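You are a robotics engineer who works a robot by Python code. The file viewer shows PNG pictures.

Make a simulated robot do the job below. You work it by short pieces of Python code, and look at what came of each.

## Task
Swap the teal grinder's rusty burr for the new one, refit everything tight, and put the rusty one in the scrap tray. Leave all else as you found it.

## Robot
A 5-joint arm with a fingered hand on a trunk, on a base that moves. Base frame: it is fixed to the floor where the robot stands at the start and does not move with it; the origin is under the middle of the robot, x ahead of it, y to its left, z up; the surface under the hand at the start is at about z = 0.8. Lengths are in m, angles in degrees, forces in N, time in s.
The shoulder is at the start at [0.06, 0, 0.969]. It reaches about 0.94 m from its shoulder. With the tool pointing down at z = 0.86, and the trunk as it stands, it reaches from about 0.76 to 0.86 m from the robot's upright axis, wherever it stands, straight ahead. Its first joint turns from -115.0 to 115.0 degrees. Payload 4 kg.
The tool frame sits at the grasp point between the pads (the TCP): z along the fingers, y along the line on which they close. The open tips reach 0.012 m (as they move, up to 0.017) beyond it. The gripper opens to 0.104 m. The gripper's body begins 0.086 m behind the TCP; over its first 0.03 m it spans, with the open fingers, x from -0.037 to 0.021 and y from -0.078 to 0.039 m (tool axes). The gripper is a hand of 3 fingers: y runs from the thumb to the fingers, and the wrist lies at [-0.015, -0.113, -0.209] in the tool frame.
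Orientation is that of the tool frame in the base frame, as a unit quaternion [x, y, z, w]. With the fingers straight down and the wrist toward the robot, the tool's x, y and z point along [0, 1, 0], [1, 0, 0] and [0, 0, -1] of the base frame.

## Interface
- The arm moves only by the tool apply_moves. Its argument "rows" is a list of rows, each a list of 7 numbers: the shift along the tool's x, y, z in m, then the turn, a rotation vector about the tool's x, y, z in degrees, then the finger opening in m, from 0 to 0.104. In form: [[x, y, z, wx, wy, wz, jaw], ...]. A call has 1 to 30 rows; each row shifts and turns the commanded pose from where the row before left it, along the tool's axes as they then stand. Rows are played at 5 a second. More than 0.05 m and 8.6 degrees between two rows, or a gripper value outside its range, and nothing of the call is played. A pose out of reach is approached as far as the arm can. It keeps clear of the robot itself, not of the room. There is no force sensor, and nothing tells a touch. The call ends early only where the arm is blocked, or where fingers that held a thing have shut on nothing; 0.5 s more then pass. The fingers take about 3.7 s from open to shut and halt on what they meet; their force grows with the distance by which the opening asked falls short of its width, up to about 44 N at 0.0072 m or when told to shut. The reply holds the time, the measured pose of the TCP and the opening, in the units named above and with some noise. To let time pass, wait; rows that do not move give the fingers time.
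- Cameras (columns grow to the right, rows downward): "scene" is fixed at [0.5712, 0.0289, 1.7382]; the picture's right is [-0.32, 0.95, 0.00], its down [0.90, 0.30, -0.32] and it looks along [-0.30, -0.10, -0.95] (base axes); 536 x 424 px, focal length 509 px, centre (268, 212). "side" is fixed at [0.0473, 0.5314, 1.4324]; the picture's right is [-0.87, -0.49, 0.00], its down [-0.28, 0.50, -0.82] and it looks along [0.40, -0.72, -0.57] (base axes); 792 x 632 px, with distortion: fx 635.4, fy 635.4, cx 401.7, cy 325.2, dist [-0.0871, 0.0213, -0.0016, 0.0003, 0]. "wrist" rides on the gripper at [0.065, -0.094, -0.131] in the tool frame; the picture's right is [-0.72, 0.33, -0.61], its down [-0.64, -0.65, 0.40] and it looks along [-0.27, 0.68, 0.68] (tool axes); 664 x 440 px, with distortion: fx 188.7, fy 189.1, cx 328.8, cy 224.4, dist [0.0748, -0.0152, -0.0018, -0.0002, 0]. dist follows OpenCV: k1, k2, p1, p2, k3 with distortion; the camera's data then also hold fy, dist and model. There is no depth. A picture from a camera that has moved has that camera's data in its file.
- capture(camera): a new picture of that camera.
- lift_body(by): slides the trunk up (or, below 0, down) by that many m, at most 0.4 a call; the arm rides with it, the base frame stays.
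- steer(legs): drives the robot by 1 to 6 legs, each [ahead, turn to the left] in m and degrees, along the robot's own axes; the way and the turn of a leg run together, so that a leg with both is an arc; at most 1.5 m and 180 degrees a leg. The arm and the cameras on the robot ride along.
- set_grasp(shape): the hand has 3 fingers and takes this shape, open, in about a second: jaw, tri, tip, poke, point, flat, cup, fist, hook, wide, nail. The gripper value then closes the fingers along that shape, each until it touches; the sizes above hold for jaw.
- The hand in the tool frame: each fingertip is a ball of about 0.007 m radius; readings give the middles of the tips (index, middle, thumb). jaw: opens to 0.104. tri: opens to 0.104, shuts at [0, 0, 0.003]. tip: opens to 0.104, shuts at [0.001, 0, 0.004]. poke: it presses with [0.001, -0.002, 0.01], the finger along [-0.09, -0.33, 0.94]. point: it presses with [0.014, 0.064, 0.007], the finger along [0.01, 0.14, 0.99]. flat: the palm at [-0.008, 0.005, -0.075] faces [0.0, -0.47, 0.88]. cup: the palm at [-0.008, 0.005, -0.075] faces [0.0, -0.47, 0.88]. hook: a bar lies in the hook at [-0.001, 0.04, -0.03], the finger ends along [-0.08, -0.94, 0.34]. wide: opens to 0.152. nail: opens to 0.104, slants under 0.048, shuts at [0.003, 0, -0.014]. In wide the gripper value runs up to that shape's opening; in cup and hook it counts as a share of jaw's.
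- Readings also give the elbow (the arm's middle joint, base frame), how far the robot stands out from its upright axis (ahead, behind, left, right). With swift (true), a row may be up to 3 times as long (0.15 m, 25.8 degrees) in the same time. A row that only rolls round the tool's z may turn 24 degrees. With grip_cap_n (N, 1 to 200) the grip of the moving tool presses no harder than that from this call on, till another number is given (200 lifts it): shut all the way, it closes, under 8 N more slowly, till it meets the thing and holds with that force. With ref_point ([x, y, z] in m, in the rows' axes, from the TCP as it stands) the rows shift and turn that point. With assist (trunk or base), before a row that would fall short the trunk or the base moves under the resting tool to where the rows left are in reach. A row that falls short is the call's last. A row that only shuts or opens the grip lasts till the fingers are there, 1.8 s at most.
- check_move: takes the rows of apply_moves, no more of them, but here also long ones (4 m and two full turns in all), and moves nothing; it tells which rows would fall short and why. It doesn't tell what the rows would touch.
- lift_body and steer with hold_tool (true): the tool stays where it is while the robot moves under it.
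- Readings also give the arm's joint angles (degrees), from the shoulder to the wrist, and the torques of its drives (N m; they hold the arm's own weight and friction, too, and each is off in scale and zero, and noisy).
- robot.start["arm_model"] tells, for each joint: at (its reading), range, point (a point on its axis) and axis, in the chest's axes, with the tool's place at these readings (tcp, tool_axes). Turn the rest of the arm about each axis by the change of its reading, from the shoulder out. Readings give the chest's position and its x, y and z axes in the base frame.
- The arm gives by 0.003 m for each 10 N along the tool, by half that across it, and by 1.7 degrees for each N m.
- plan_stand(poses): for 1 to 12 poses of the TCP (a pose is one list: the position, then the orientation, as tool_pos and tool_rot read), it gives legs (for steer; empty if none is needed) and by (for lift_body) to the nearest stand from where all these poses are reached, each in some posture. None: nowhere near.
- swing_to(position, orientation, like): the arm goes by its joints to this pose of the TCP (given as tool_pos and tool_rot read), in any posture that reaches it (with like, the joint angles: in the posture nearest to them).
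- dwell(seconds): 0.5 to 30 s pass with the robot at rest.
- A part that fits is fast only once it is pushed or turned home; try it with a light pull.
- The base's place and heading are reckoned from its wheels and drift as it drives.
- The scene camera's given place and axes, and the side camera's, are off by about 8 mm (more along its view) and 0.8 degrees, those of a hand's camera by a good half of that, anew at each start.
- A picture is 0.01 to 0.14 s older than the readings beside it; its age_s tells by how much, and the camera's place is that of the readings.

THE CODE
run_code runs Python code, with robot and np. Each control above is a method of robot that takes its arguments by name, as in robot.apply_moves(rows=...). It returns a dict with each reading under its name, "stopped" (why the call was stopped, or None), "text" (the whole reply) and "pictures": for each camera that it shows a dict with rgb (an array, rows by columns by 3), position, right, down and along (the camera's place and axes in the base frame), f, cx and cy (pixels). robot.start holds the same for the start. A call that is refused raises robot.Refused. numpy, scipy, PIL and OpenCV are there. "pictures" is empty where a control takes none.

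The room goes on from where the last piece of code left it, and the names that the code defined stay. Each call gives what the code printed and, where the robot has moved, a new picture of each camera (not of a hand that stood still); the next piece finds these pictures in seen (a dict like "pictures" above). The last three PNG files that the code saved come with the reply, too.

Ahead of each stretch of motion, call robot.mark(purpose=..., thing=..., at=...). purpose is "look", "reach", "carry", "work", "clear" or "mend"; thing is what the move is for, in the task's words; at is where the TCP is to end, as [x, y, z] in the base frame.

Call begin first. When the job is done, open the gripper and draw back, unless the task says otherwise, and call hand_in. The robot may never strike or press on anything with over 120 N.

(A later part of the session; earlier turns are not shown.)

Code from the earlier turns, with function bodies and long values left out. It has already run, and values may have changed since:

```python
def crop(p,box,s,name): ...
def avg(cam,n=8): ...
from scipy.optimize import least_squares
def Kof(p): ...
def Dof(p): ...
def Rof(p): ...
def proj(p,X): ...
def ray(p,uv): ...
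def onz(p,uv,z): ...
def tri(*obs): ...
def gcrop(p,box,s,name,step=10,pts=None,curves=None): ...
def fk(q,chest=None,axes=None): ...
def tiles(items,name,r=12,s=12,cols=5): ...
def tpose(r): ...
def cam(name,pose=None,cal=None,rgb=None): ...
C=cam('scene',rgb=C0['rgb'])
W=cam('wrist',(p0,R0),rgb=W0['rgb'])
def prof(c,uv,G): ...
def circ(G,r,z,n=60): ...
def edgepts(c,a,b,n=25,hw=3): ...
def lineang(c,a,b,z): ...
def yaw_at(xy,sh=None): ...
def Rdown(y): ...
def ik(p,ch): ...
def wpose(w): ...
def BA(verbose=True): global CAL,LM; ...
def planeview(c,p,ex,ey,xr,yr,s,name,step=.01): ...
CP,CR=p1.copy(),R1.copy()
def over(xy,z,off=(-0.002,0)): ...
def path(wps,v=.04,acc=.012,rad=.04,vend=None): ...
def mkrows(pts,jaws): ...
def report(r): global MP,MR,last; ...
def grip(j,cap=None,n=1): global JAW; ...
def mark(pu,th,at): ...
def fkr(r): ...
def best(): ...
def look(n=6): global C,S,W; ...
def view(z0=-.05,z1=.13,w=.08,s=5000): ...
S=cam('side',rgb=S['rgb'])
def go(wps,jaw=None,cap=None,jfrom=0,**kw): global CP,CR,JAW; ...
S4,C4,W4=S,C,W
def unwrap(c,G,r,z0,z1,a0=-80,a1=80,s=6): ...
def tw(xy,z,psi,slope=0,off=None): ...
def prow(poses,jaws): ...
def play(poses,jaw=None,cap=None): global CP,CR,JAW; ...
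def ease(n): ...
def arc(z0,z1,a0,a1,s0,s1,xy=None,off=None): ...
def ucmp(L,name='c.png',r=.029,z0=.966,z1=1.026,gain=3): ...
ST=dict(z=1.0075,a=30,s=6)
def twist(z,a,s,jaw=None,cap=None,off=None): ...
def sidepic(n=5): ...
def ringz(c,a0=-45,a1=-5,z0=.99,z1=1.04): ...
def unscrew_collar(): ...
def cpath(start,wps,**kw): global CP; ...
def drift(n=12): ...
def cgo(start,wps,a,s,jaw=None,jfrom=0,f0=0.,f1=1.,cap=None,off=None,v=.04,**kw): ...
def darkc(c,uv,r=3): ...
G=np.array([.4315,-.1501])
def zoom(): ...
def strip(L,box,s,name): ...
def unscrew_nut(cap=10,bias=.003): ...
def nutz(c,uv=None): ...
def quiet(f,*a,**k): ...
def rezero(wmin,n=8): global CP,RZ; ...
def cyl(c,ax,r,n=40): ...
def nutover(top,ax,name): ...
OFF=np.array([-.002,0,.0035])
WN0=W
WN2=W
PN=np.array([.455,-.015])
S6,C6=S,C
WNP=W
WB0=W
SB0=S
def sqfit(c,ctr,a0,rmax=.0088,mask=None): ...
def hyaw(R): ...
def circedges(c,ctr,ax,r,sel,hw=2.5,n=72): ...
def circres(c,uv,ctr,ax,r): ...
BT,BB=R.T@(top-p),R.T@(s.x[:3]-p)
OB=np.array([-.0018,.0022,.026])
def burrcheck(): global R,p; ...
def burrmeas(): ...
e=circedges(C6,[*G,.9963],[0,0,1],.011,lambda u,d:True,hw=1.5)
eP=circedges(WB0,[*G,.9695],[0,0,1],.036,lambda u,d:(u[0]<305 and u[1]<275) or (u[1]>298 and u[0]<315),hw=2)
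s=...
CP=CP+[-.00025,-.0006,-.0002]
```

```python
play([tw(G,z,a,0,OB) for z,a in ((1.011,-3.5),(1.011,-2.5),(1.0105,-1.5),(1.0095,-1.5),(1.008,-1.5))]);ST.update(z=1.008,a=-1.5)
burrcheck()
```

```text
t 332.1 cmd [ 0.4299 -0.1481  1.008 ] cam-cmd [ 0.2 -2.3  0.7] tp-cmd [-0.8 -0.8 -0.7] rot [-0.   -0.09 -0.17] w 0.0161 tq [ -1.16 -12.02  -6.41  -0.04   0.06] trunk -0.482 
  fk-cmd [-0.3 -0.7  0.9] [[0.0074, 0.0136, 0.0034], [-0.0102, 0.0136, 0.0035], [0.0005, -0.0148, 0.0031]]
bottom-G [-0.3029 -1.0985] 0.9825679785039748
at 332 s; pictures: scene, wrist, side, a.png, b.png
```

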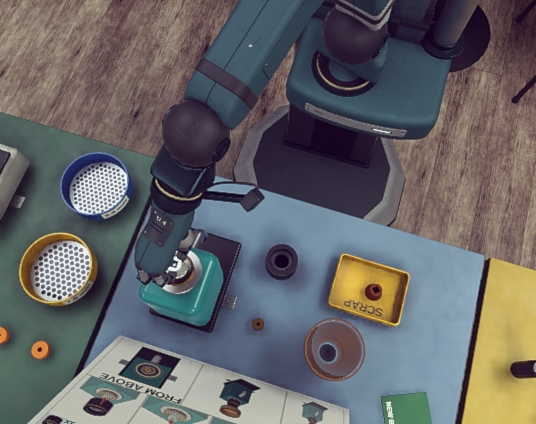

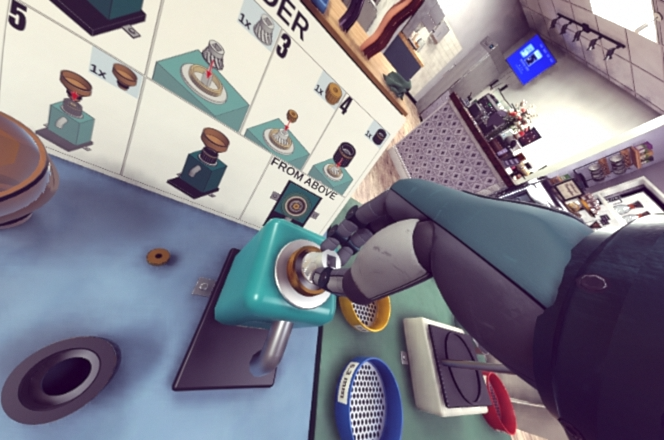

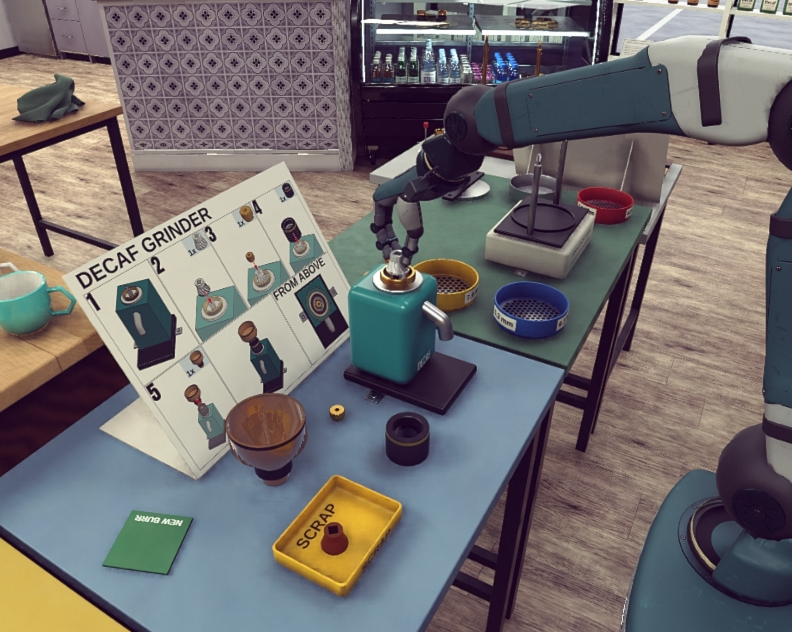

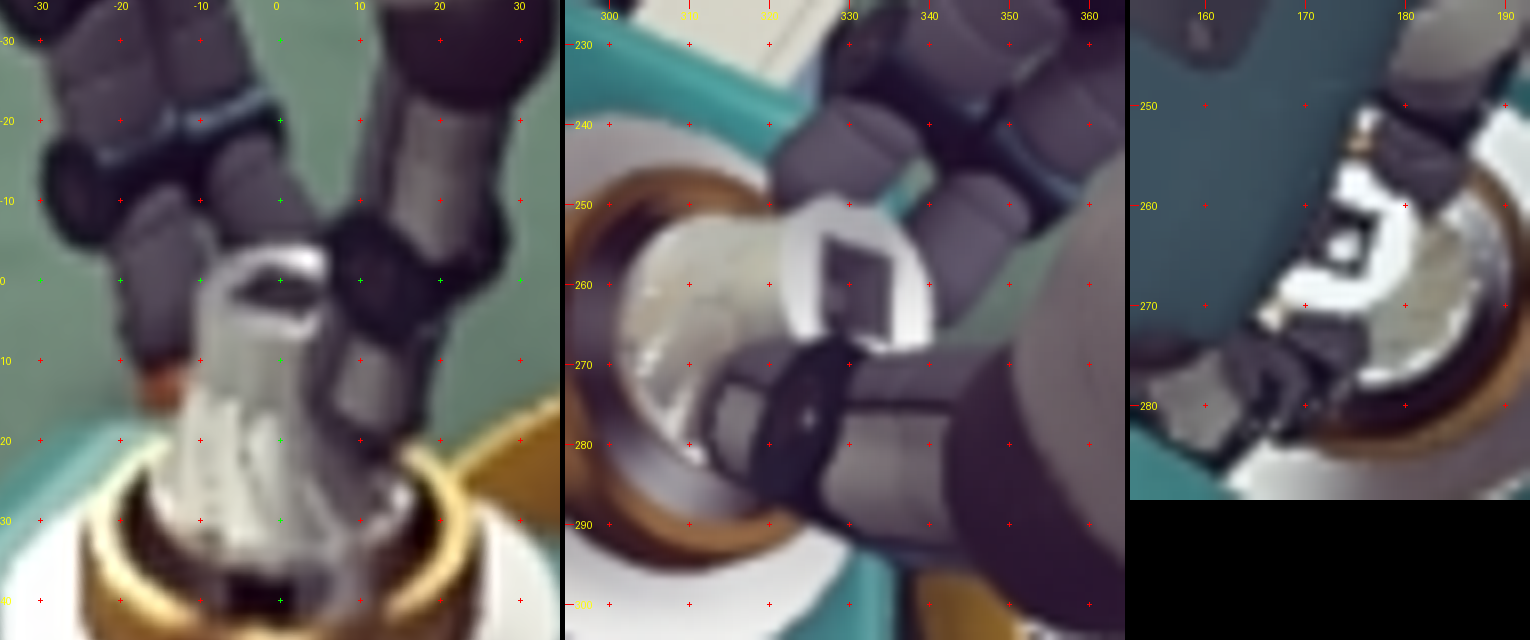

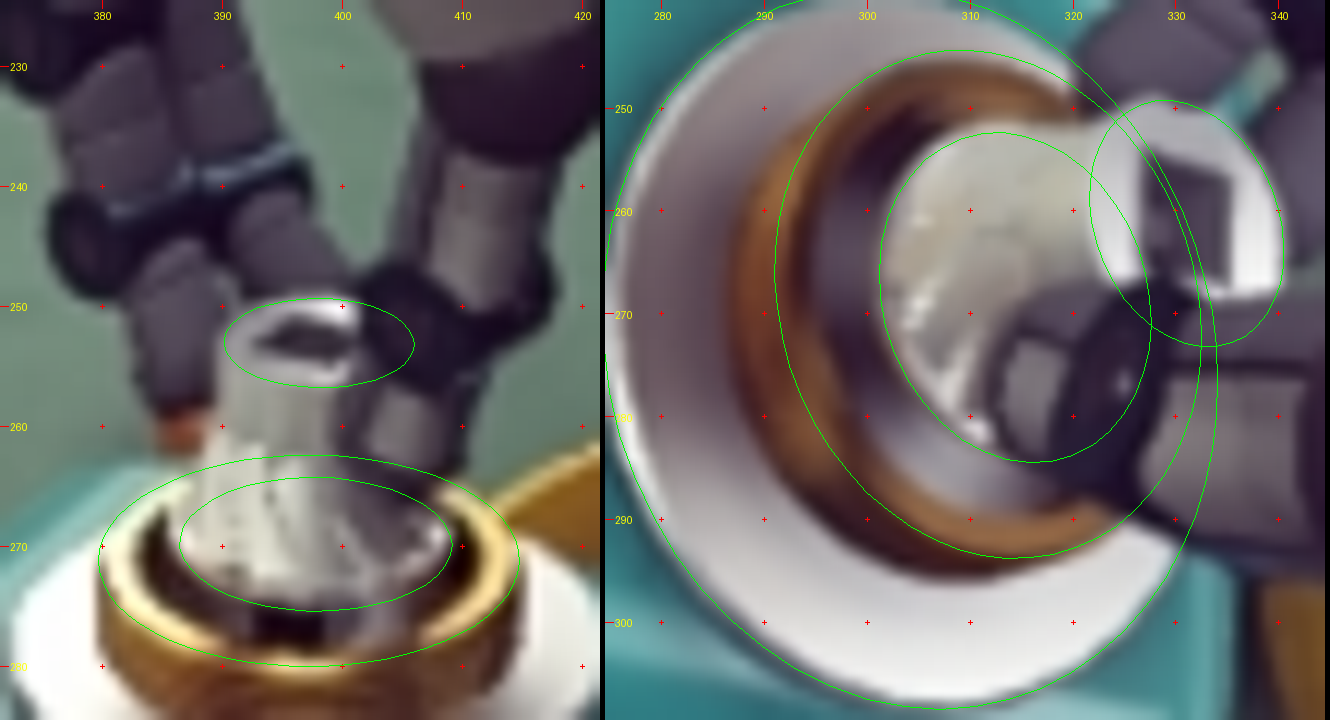

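```python
Gb=G+[-.0004,-.0008]
mark('work','new burr',tw(Gb,.9935,-1.5,0,OB)[0])
play([tw(Gb,z,-1.5,0,OB) for z in (1.006,1.003,1.0,.9975,.9955,.994,.993)]);ST.update(z=.993)
zoom().save('a.png');strip([SB0,S],(377,248,417,288),14,'b.png')
```

```text
t 333.6 cmd [ 0.4295 -0.1489  0.993 ] cam-cmd [ 0.2 -0.4  2.2] tp-cmd [-0.6 -1.3  1.6] rot [-0.16 -0.08 -0.13] w 0.0161 tq [ -0.67 -10.78  -5.49   0.13   0.03] trunk -0.482 
  fk-cmd [ 0.4 -0.   2.2] [[0.0074, 0.0136, 0.0034], [-0.0102, 0.0136, 0.0035], [0.001, -0.0149, 0.0031]]
at 334 s; pictures: scene, wrist, side, a.png, b.png
```

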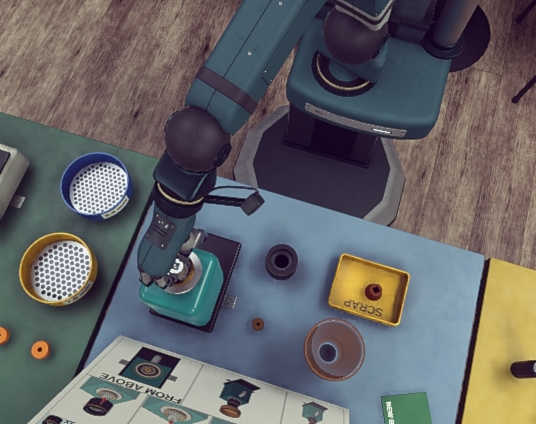

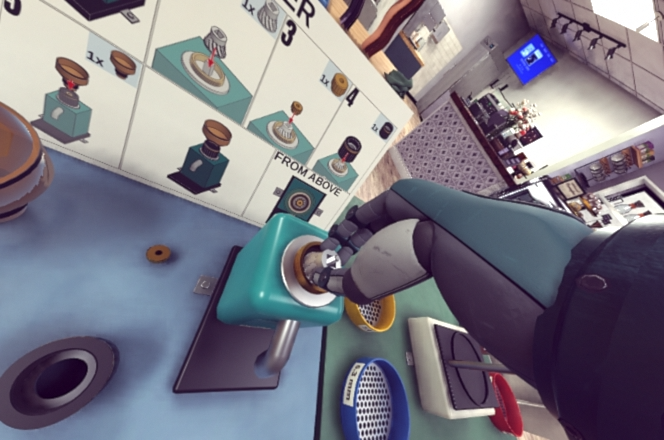

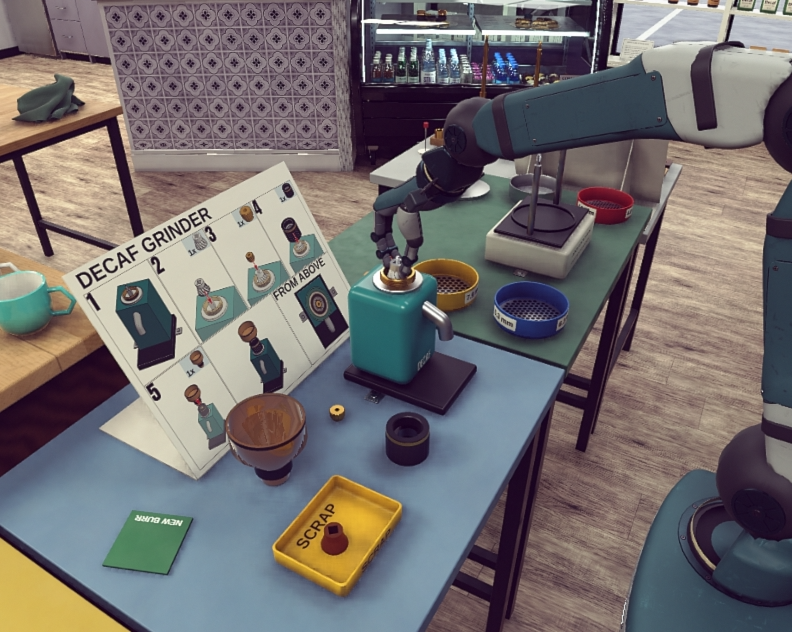

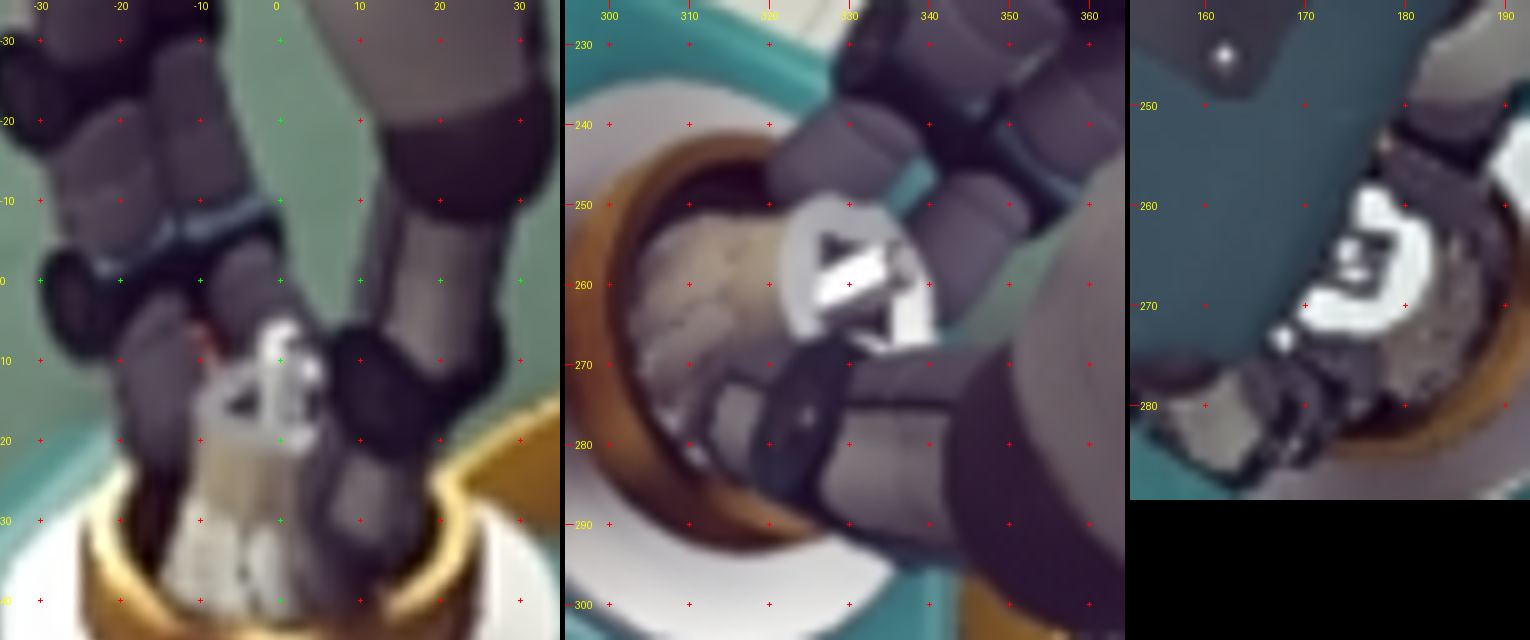

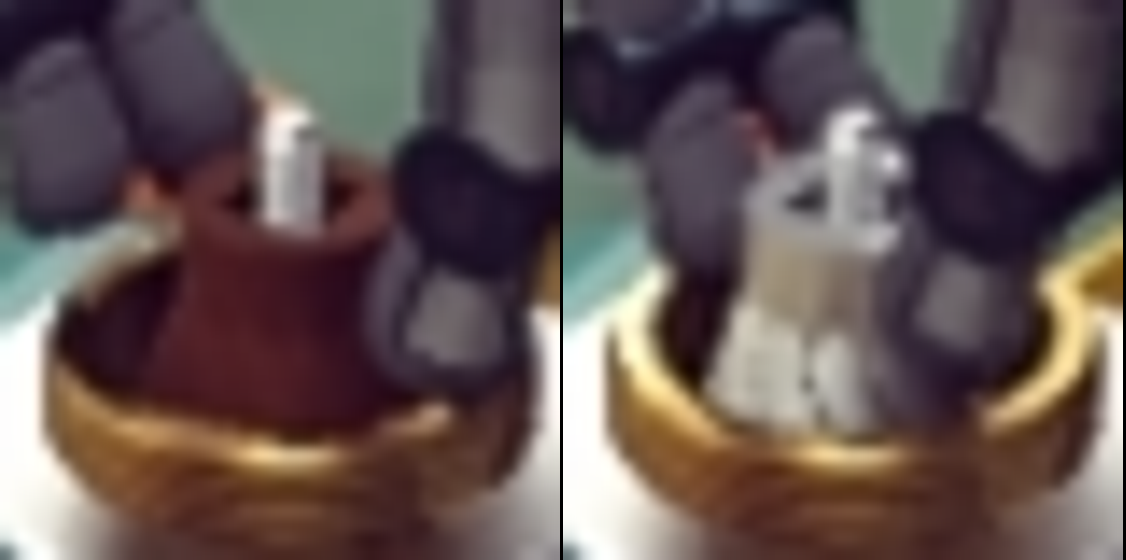

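```python
uS=darkc(S,proj(S,[*PN,.8155])[0],3);uC=darkc(C,proj(C,[*PN,.8155])[0],2);uW=darkc(W,proj(W,[*PN,.8155])[0],4)
Nn,e=tri((S,uS),(C,uC),(W,uW));print(Nn,e)
mark('clear','new burr',over(G,1.04));grip(.034);zoom().save('c.png');SB3=S
T=over(Nn,.8135);mark('reach',"teal grinder's burr nut",T)
c0=CP+CR@OFF
cgo([*c0[:2],CP[2]],[[*G,1.04],[*Nn[:2],1.04],[*Nn[:2],.8135]],0,0,rad=.05,vend=.004)
view(z0=-.05,z1=.04,w=.05,s=8000);strip([WN0,WNP,W],(305,240,355,290),10,'b.png')
print(darkc(WN0,(331,263),4),darkc(W,(332,262),4))
```

```text
[ 0.4555 -0.0163  0.8145] [array([-0.1,  0. ]), array([-0.2, -0.1]), array([-0.3, -0.1])]
t 334.6 cmd [ 0.4295 -0.1489  0.993 ] cam-cmd [-0.8  0.3  0.5] tp-cmd [-0.2  1.4  0.6] rot [-0.   -0.04 -0.15] w 0.0328 tq [  0.05 -12.27  -7.53  -0.4    0.03] trunk -0.482 
[[0.0058, 0.0244, 0.0036], [-0.0105, 0.0238, 0.0039], [-0.0012, -0.0248, 0.0028]]
t 338.2 cmd [ 0.4556 -0.0143  0.8135] cam-cmd [-0.7  0.   0.5] tp-cmd [-0.8  0.7  0.7] rot [-0.19 -0.03 -0.15] w 0.0337 tq [  0.34 -15.81  -5.48  -0.53   0.  ] trunk -0.482 
  fk-cmd [-1.   1.6 -0. ] [[0.0058, 0.0244, 0.0036], [-0.0105, 0.0238, 0.0039], [-0.0012, -0.0248, 0.0028]]
(np.float64(330.8457199734572), np.float64(263.0610484406105)) (np.float64(332.0861317051897), np.float64(262.3706934147405))
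at 338 s; pictures: scene, wrist, side, c.png, a.png, b.png
```

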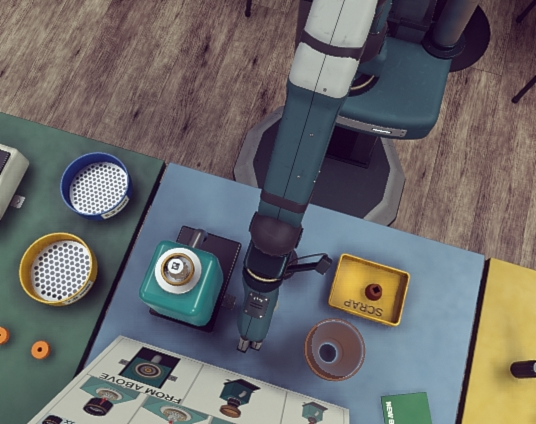

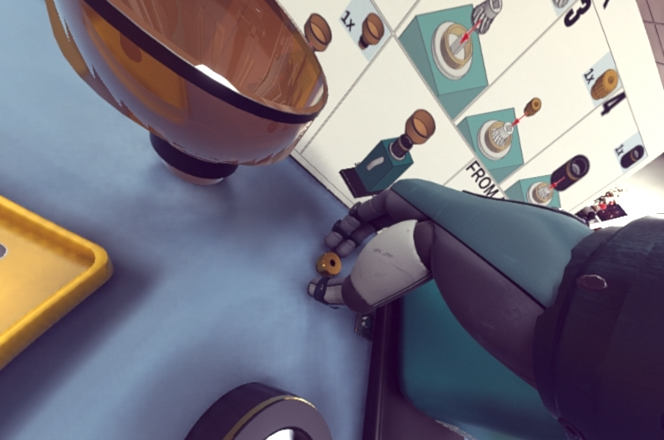

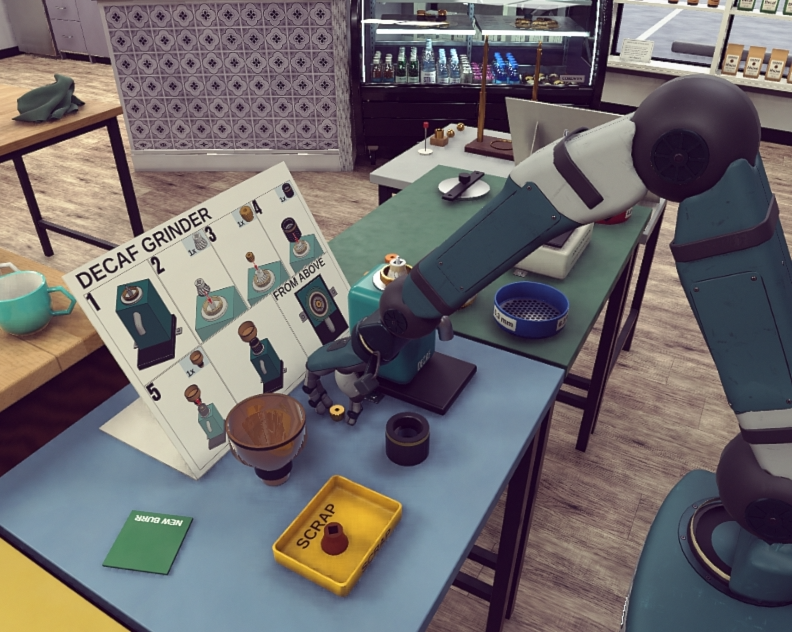

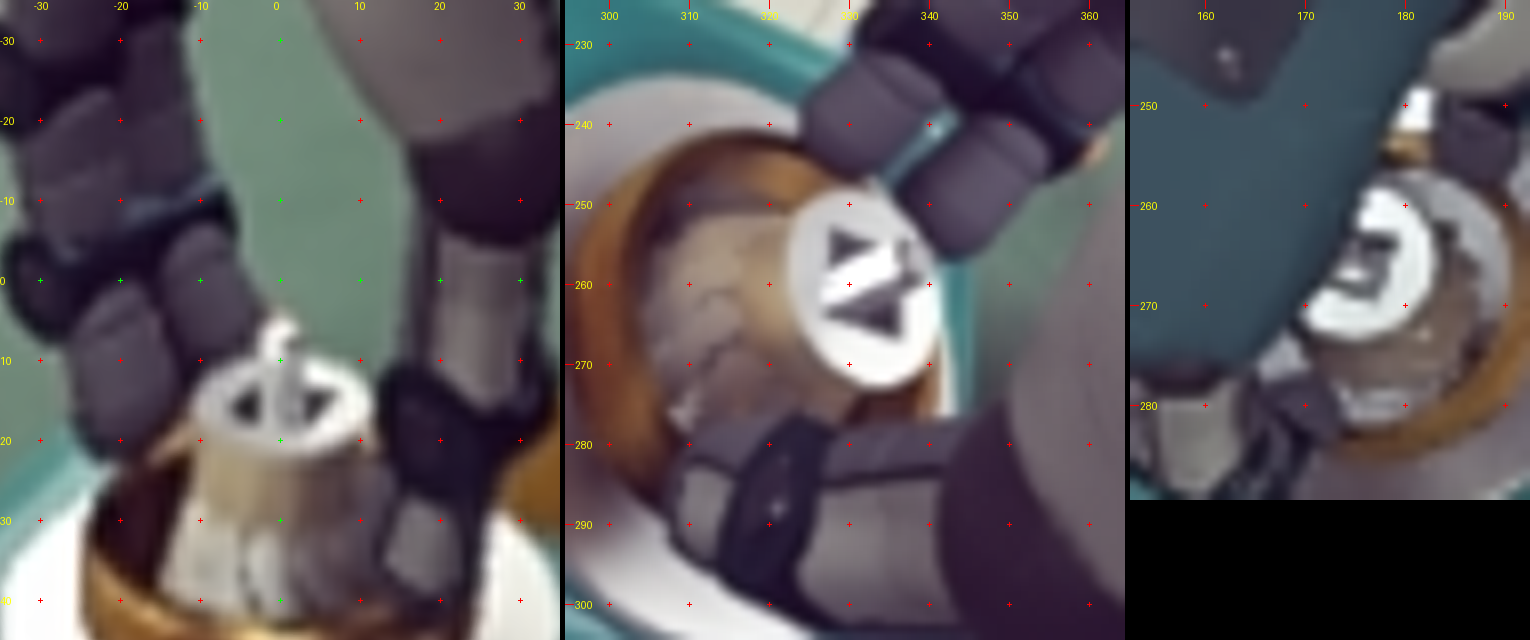

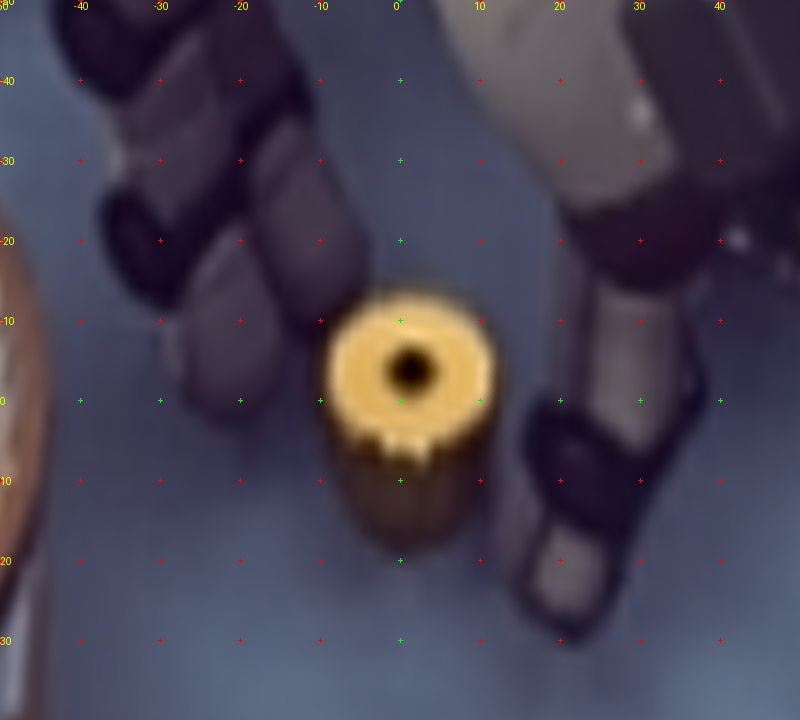

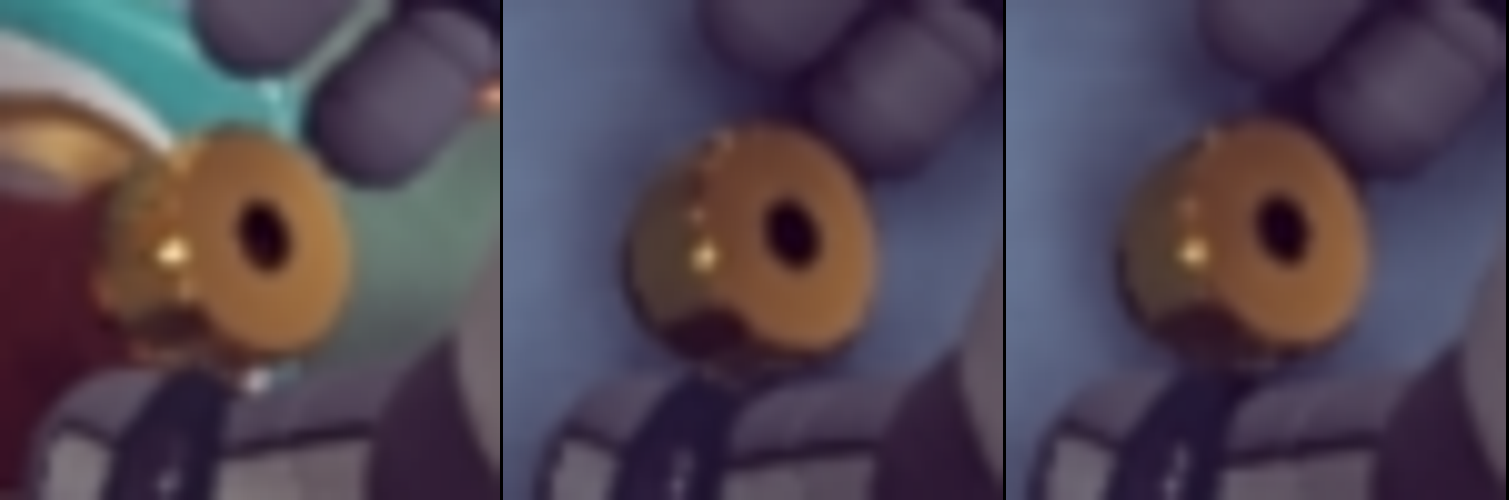

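```python
grip(.008,cap=10);CP=CP+[-.0004,.0007,.0004]
T=over(G,1.022);mark('carry',"teal grinder's burr nut",over(G,1.011))
go([over(Nn,1.045),over(G,1.045),T],rad=.05,vend=.004)
zoom().save('a.png');strip([WN2,W],(305,240,355,290),14,'b.png')
def nutmeas():
    p,R=best();g=p+R@[-.002,0,-.002]
    uW=darkc(W,proj(W,g)[0],4);uW=darkc(W,uW,4);uS=nutz(S,proj(S,g)[0]);t,e=tri((S,uS),(W,uW));print('top-G',(t[:2]-G)*1000,t[2],'tool',R.T@(t-p),e);return t
t=nutmeas();nutover(t,[0,0,1],'c.png')
```

```text
t 339.0 cmd [ 0.4556 -0.0143  0.8135] cam-cmd [-0.5 -0.   0.5] tp-cmd [-0.7  0.7  0.7] rot [-0.19 -0.03 -0.14] w 0.0175 tq [ -0.01 -15.2   -5.82  -0.55   0.03] trunk -0.482 
[[0.0057, 0.0139, 0.0042], [-0.0108, 0.0155, 0.0043], [-0.0005, -0.0135, 0.0024]]
t 342.5 cmd [ 0.4321 -0.1482  1.022 ] cam-cmd [-0.5 -1.5 -0.5] tp-cmd [ 0.9  0.1 -0.2] rot [ 0.15  0.05 -0.05] w 0.0159 tq [  0.27 -13.12  -7.53  -0.56  -0.01] trunk -0.482 
  fk-cmd [ 0.6  0.3 -0.8] [[0.0056, 0.0124, 0.0036], [-0.0123, 0.0148, 0.0042], [-0.0005, -0.0135, 0.0024]]
top-G [-2.5511 -0.5126] 1.026183819025074 tool [-0.0033 -0.0027 -0.0048] [array([-1.4, -0.3]), array([0.3, 2.2])]
at 343 s; pictures: scene, wrist, side, a.png, b.png, c.png
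```

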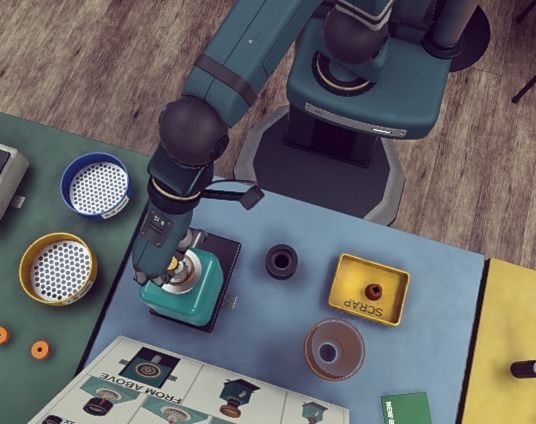

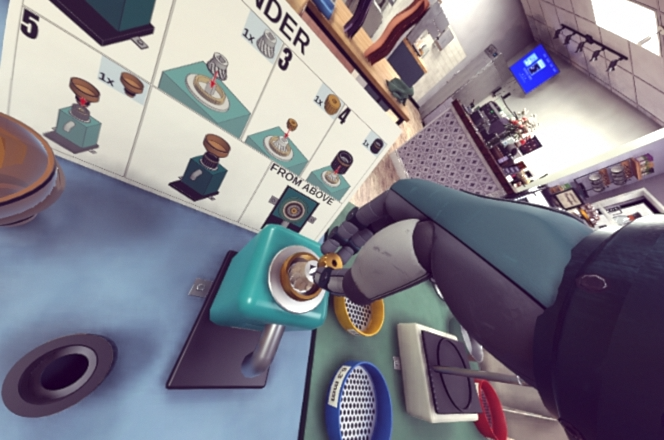

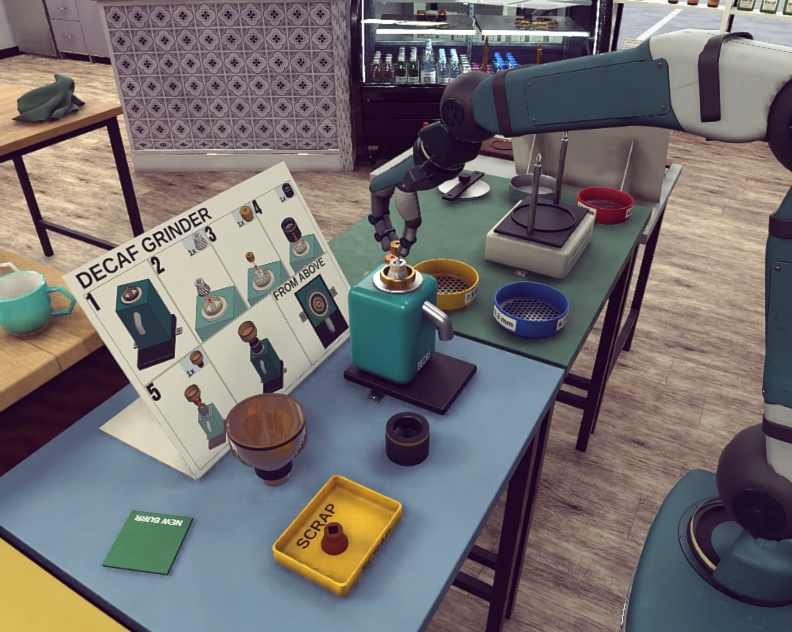

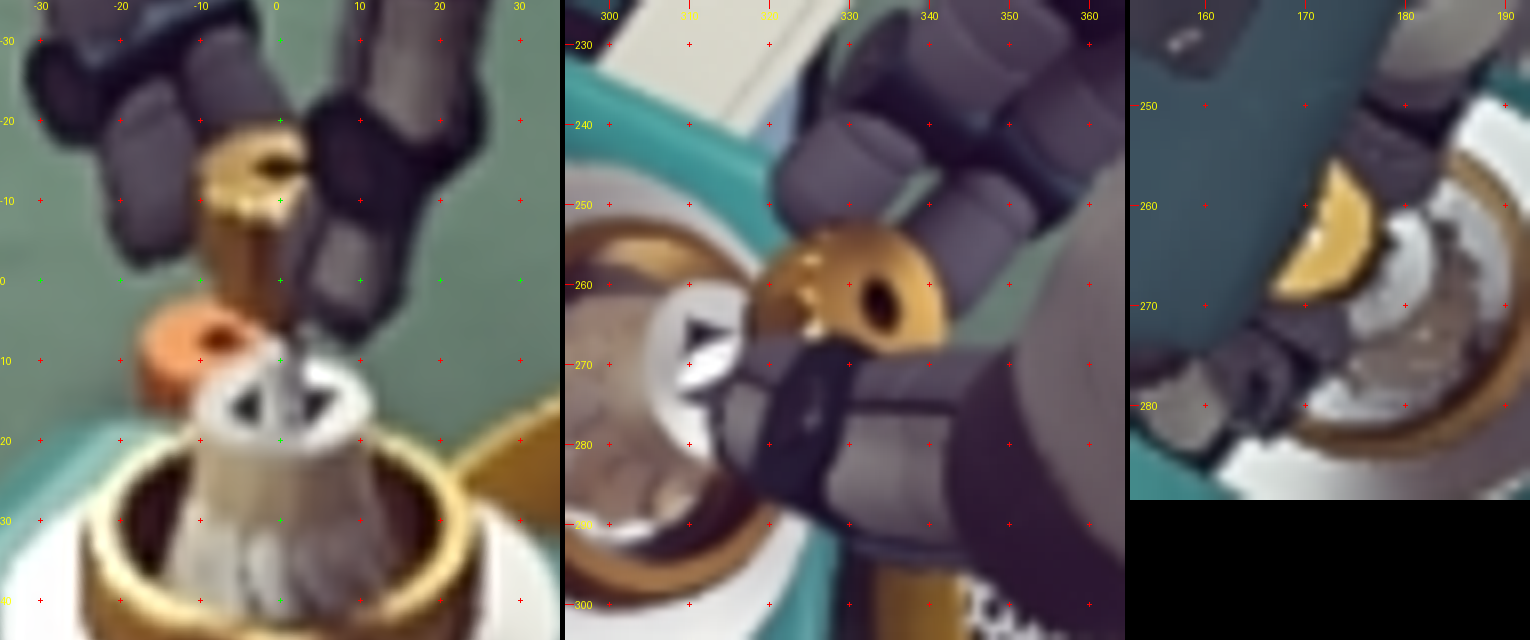

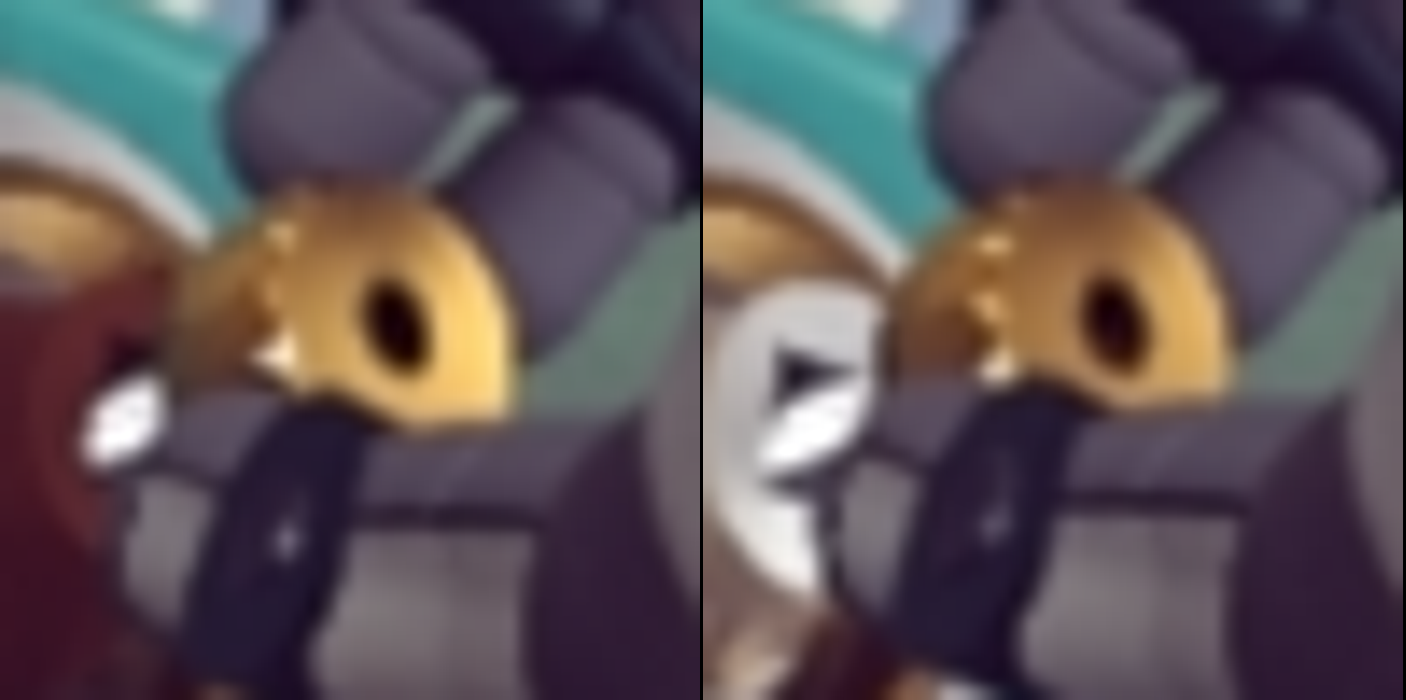

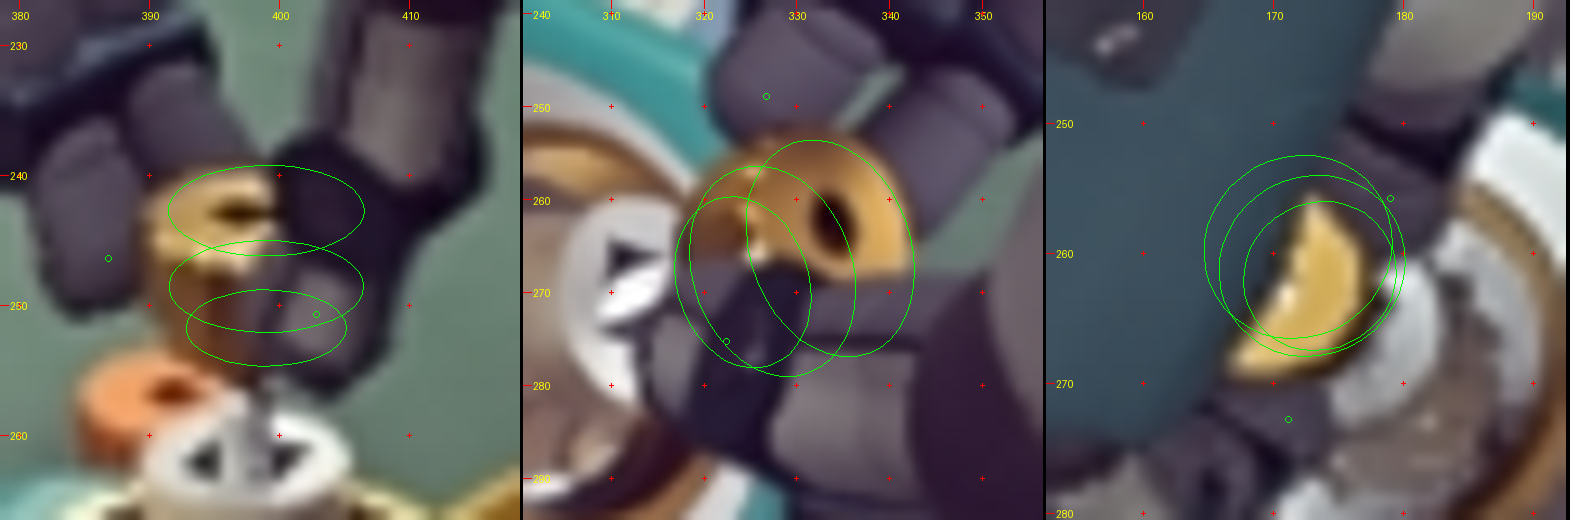

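```python
t,e=tri((S,(397.0,242.8)),(W,(333.9,262.3)),(C,(169.9,262.1)));print((t[:2]-G)*1000,t[2],e)
print(tri((S,(397.25,252.17)),(C,(173.2,263.4)))[0], tri((cam('side'),(397.01,250.4)),(WN0,(330.85,263.06))))
nutover(t,[0,0,1],'c.png')
```

```text
[ 1.4638 -2.3357] 1.0238482155523303 [array([0.1, 0.2]), array([ 0.3, -0.3]), array([ 0.1, -0. ])]
[ 0.4314 -0.1504  1.011 ] (array([ 0.4314, -0.1493,  1.0142]), [array([-0., -0.]), array([0. , 0.1])])
at 343 s; pictures: c.png
```

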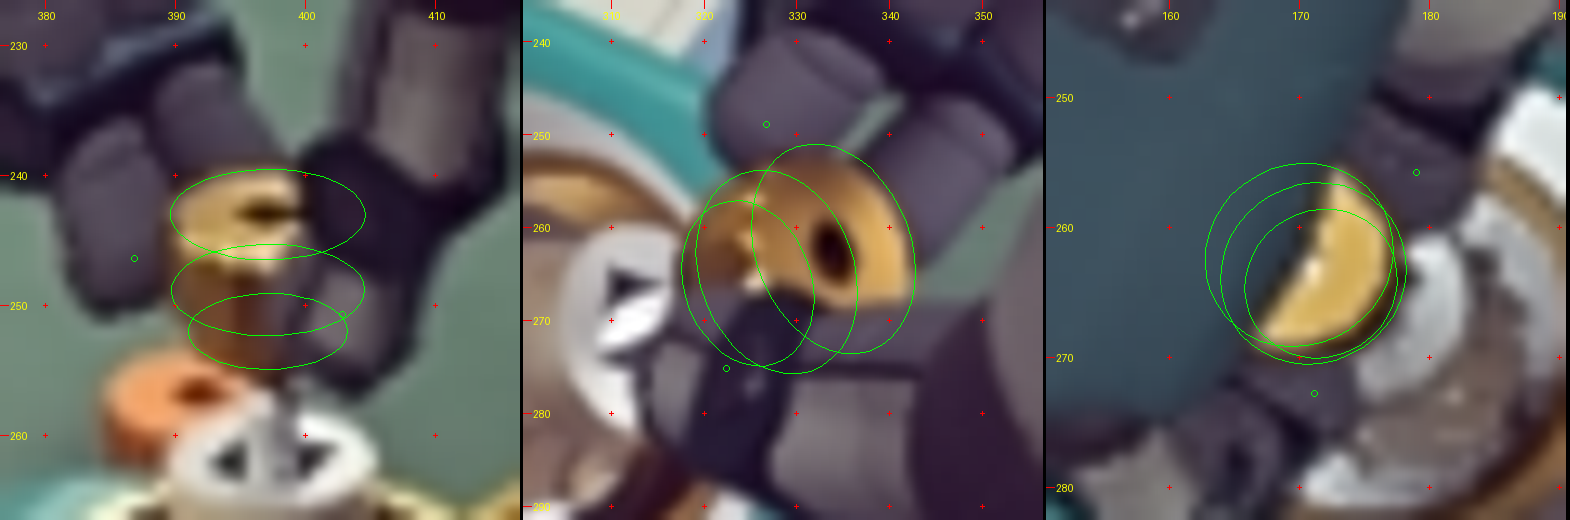

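```python
go([CP+[-.0014,.0020,-.0035]],v=.002)
zoom().save('a.png')
def nutscene(z):
    e=circedges(C,[*G,z],[0,0,1],.0103,lambda u,d:d[0]+.5*d[1]>3,hw=1.6)
    s=least_squares(lambda x:circres(C,e,np.array([x[0],x[1],z]),[0,0,1],RN),G,loss='soft_l1',f_scale=.2,x_scale=.001);print('nut by scene',(s.x-G)*1000,np.std(s.fun));return np.r_[s.x,z]
C4c=cam('scene',rgb=C4['rgb']);e=circedges(C4c,[*G,1.011],[0,0,1],.0103,lambda u,d:True,hw=1.6)
s=least_squares(lambda x:circres(C4c,e,np.array([x[0],x[1],1.011]),[0,0,1],x[2]),[*G,.01],x_scale=.001);RN=s.x[2];print('ref',(s.x[:2]-G)*1000,RN)
t=nutscene(best()[0][2]+.0025);nutover(t,[0,0,1],'c.png')
```

```text
t 343.5 cmd [ 0.4307 -0.1462  1.0185] cam-cmd [0.2 0.9 0. ] tp-cmd [-0.2  0.2  0.1] rot [0.22 0.04 0.02] w 0.0159 tq [ -0.27 -12.8   -7.6   -0.53   0.05] trunk -0.482 
  fk-cmd [ 0.2 -0.1 -0.3] [[0.0056, 0.0124, 0.0036], [-0.0123, 0.0148, 0.0042], [-0.0005, -0.0135, 0.0024]]
ref [-0.041 -0.102] 0.010354255624829365
nut by scene [ 0.1334 -0.6412] 0.8564421951201852
at 344 s; pictures: scene, wrist, side, a.png, c.png
```

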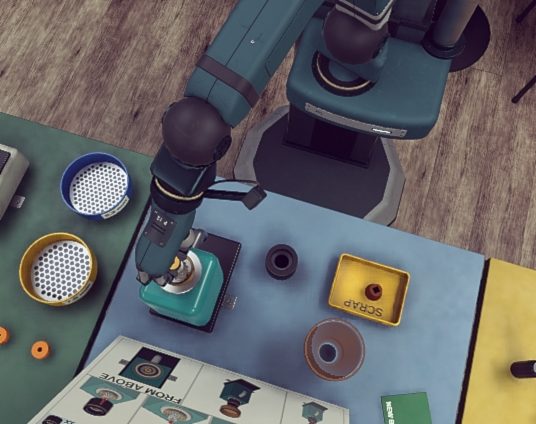

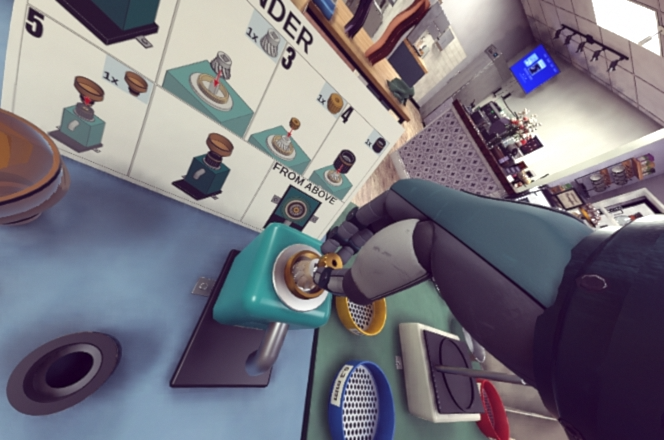

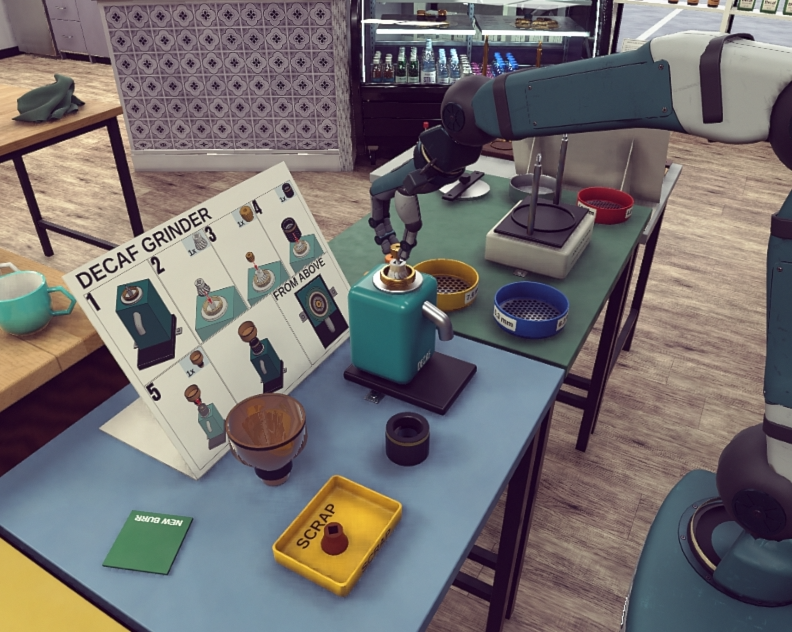

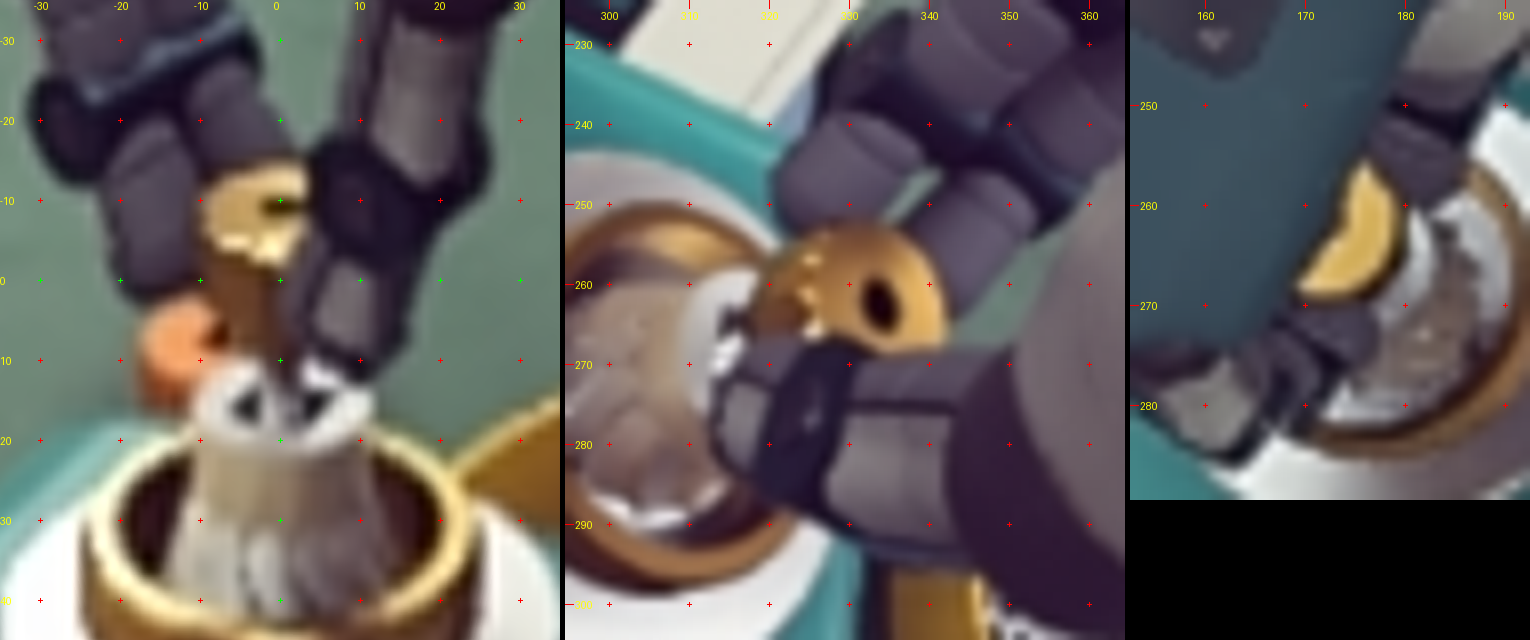

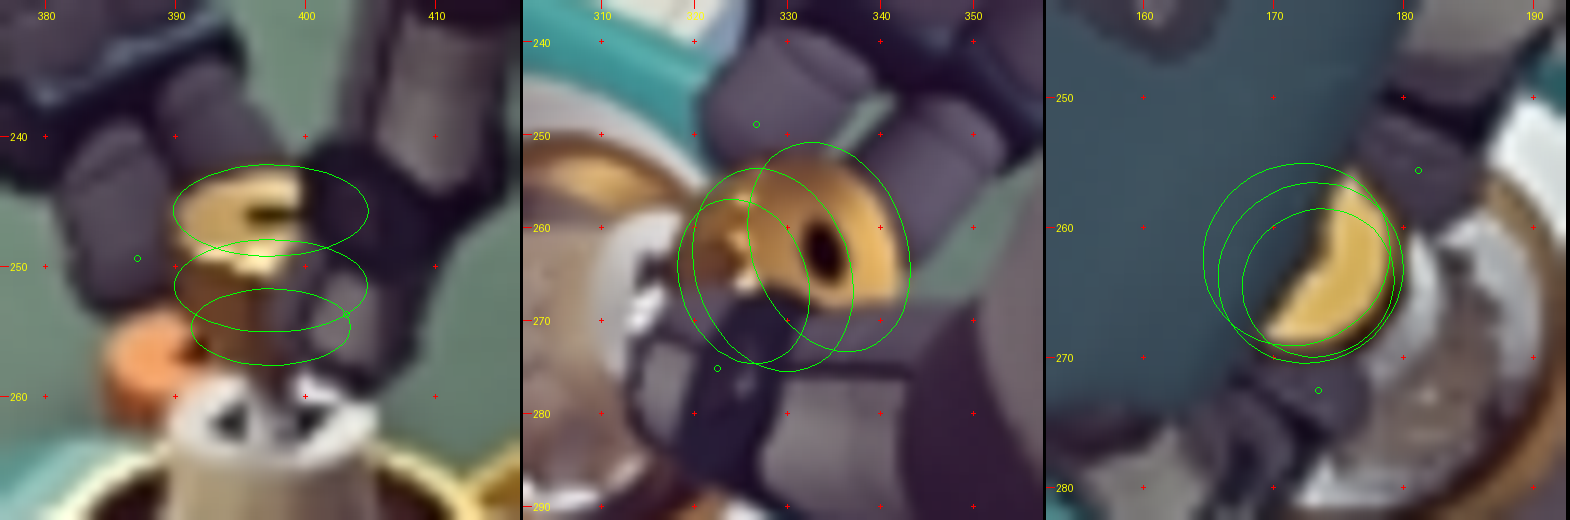

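```python
c=CP+[0.0001,.0004,0]
play([(c-[0,0,d],Rdown(yaw_at(c))) for d in (.0007,.002,.0035,.005,.0065,.008)])
zoom().save('a.png');t=nutscene(1.014);nutover(t,[0,0,1],'c.png')
```

```text
t 344.9 cmd [ 0.4308 -0.1458  1.0105] cam-cmd [ 1.2 -1.2  1.6] tp-cmd [ 0.6 -1.   1.6] rot [0.   0.17 0.03] w 0.0163 tq [  0.2  -10.59  -6.24  -0.22   0.  ] trunk -0.482 
  fk-cmd [0.9 0.2 0.8] [[0.0059, 0.013, 0.003], [-0.0105, 0.0148, 0.0043], [-0.0005, -0.0135, 0.0024]]
nut by scene [ 0.3421 -0.5686] 0.5763658818224945
at 345 s; pictures: scene, wrist, side, a.png, c.png
```

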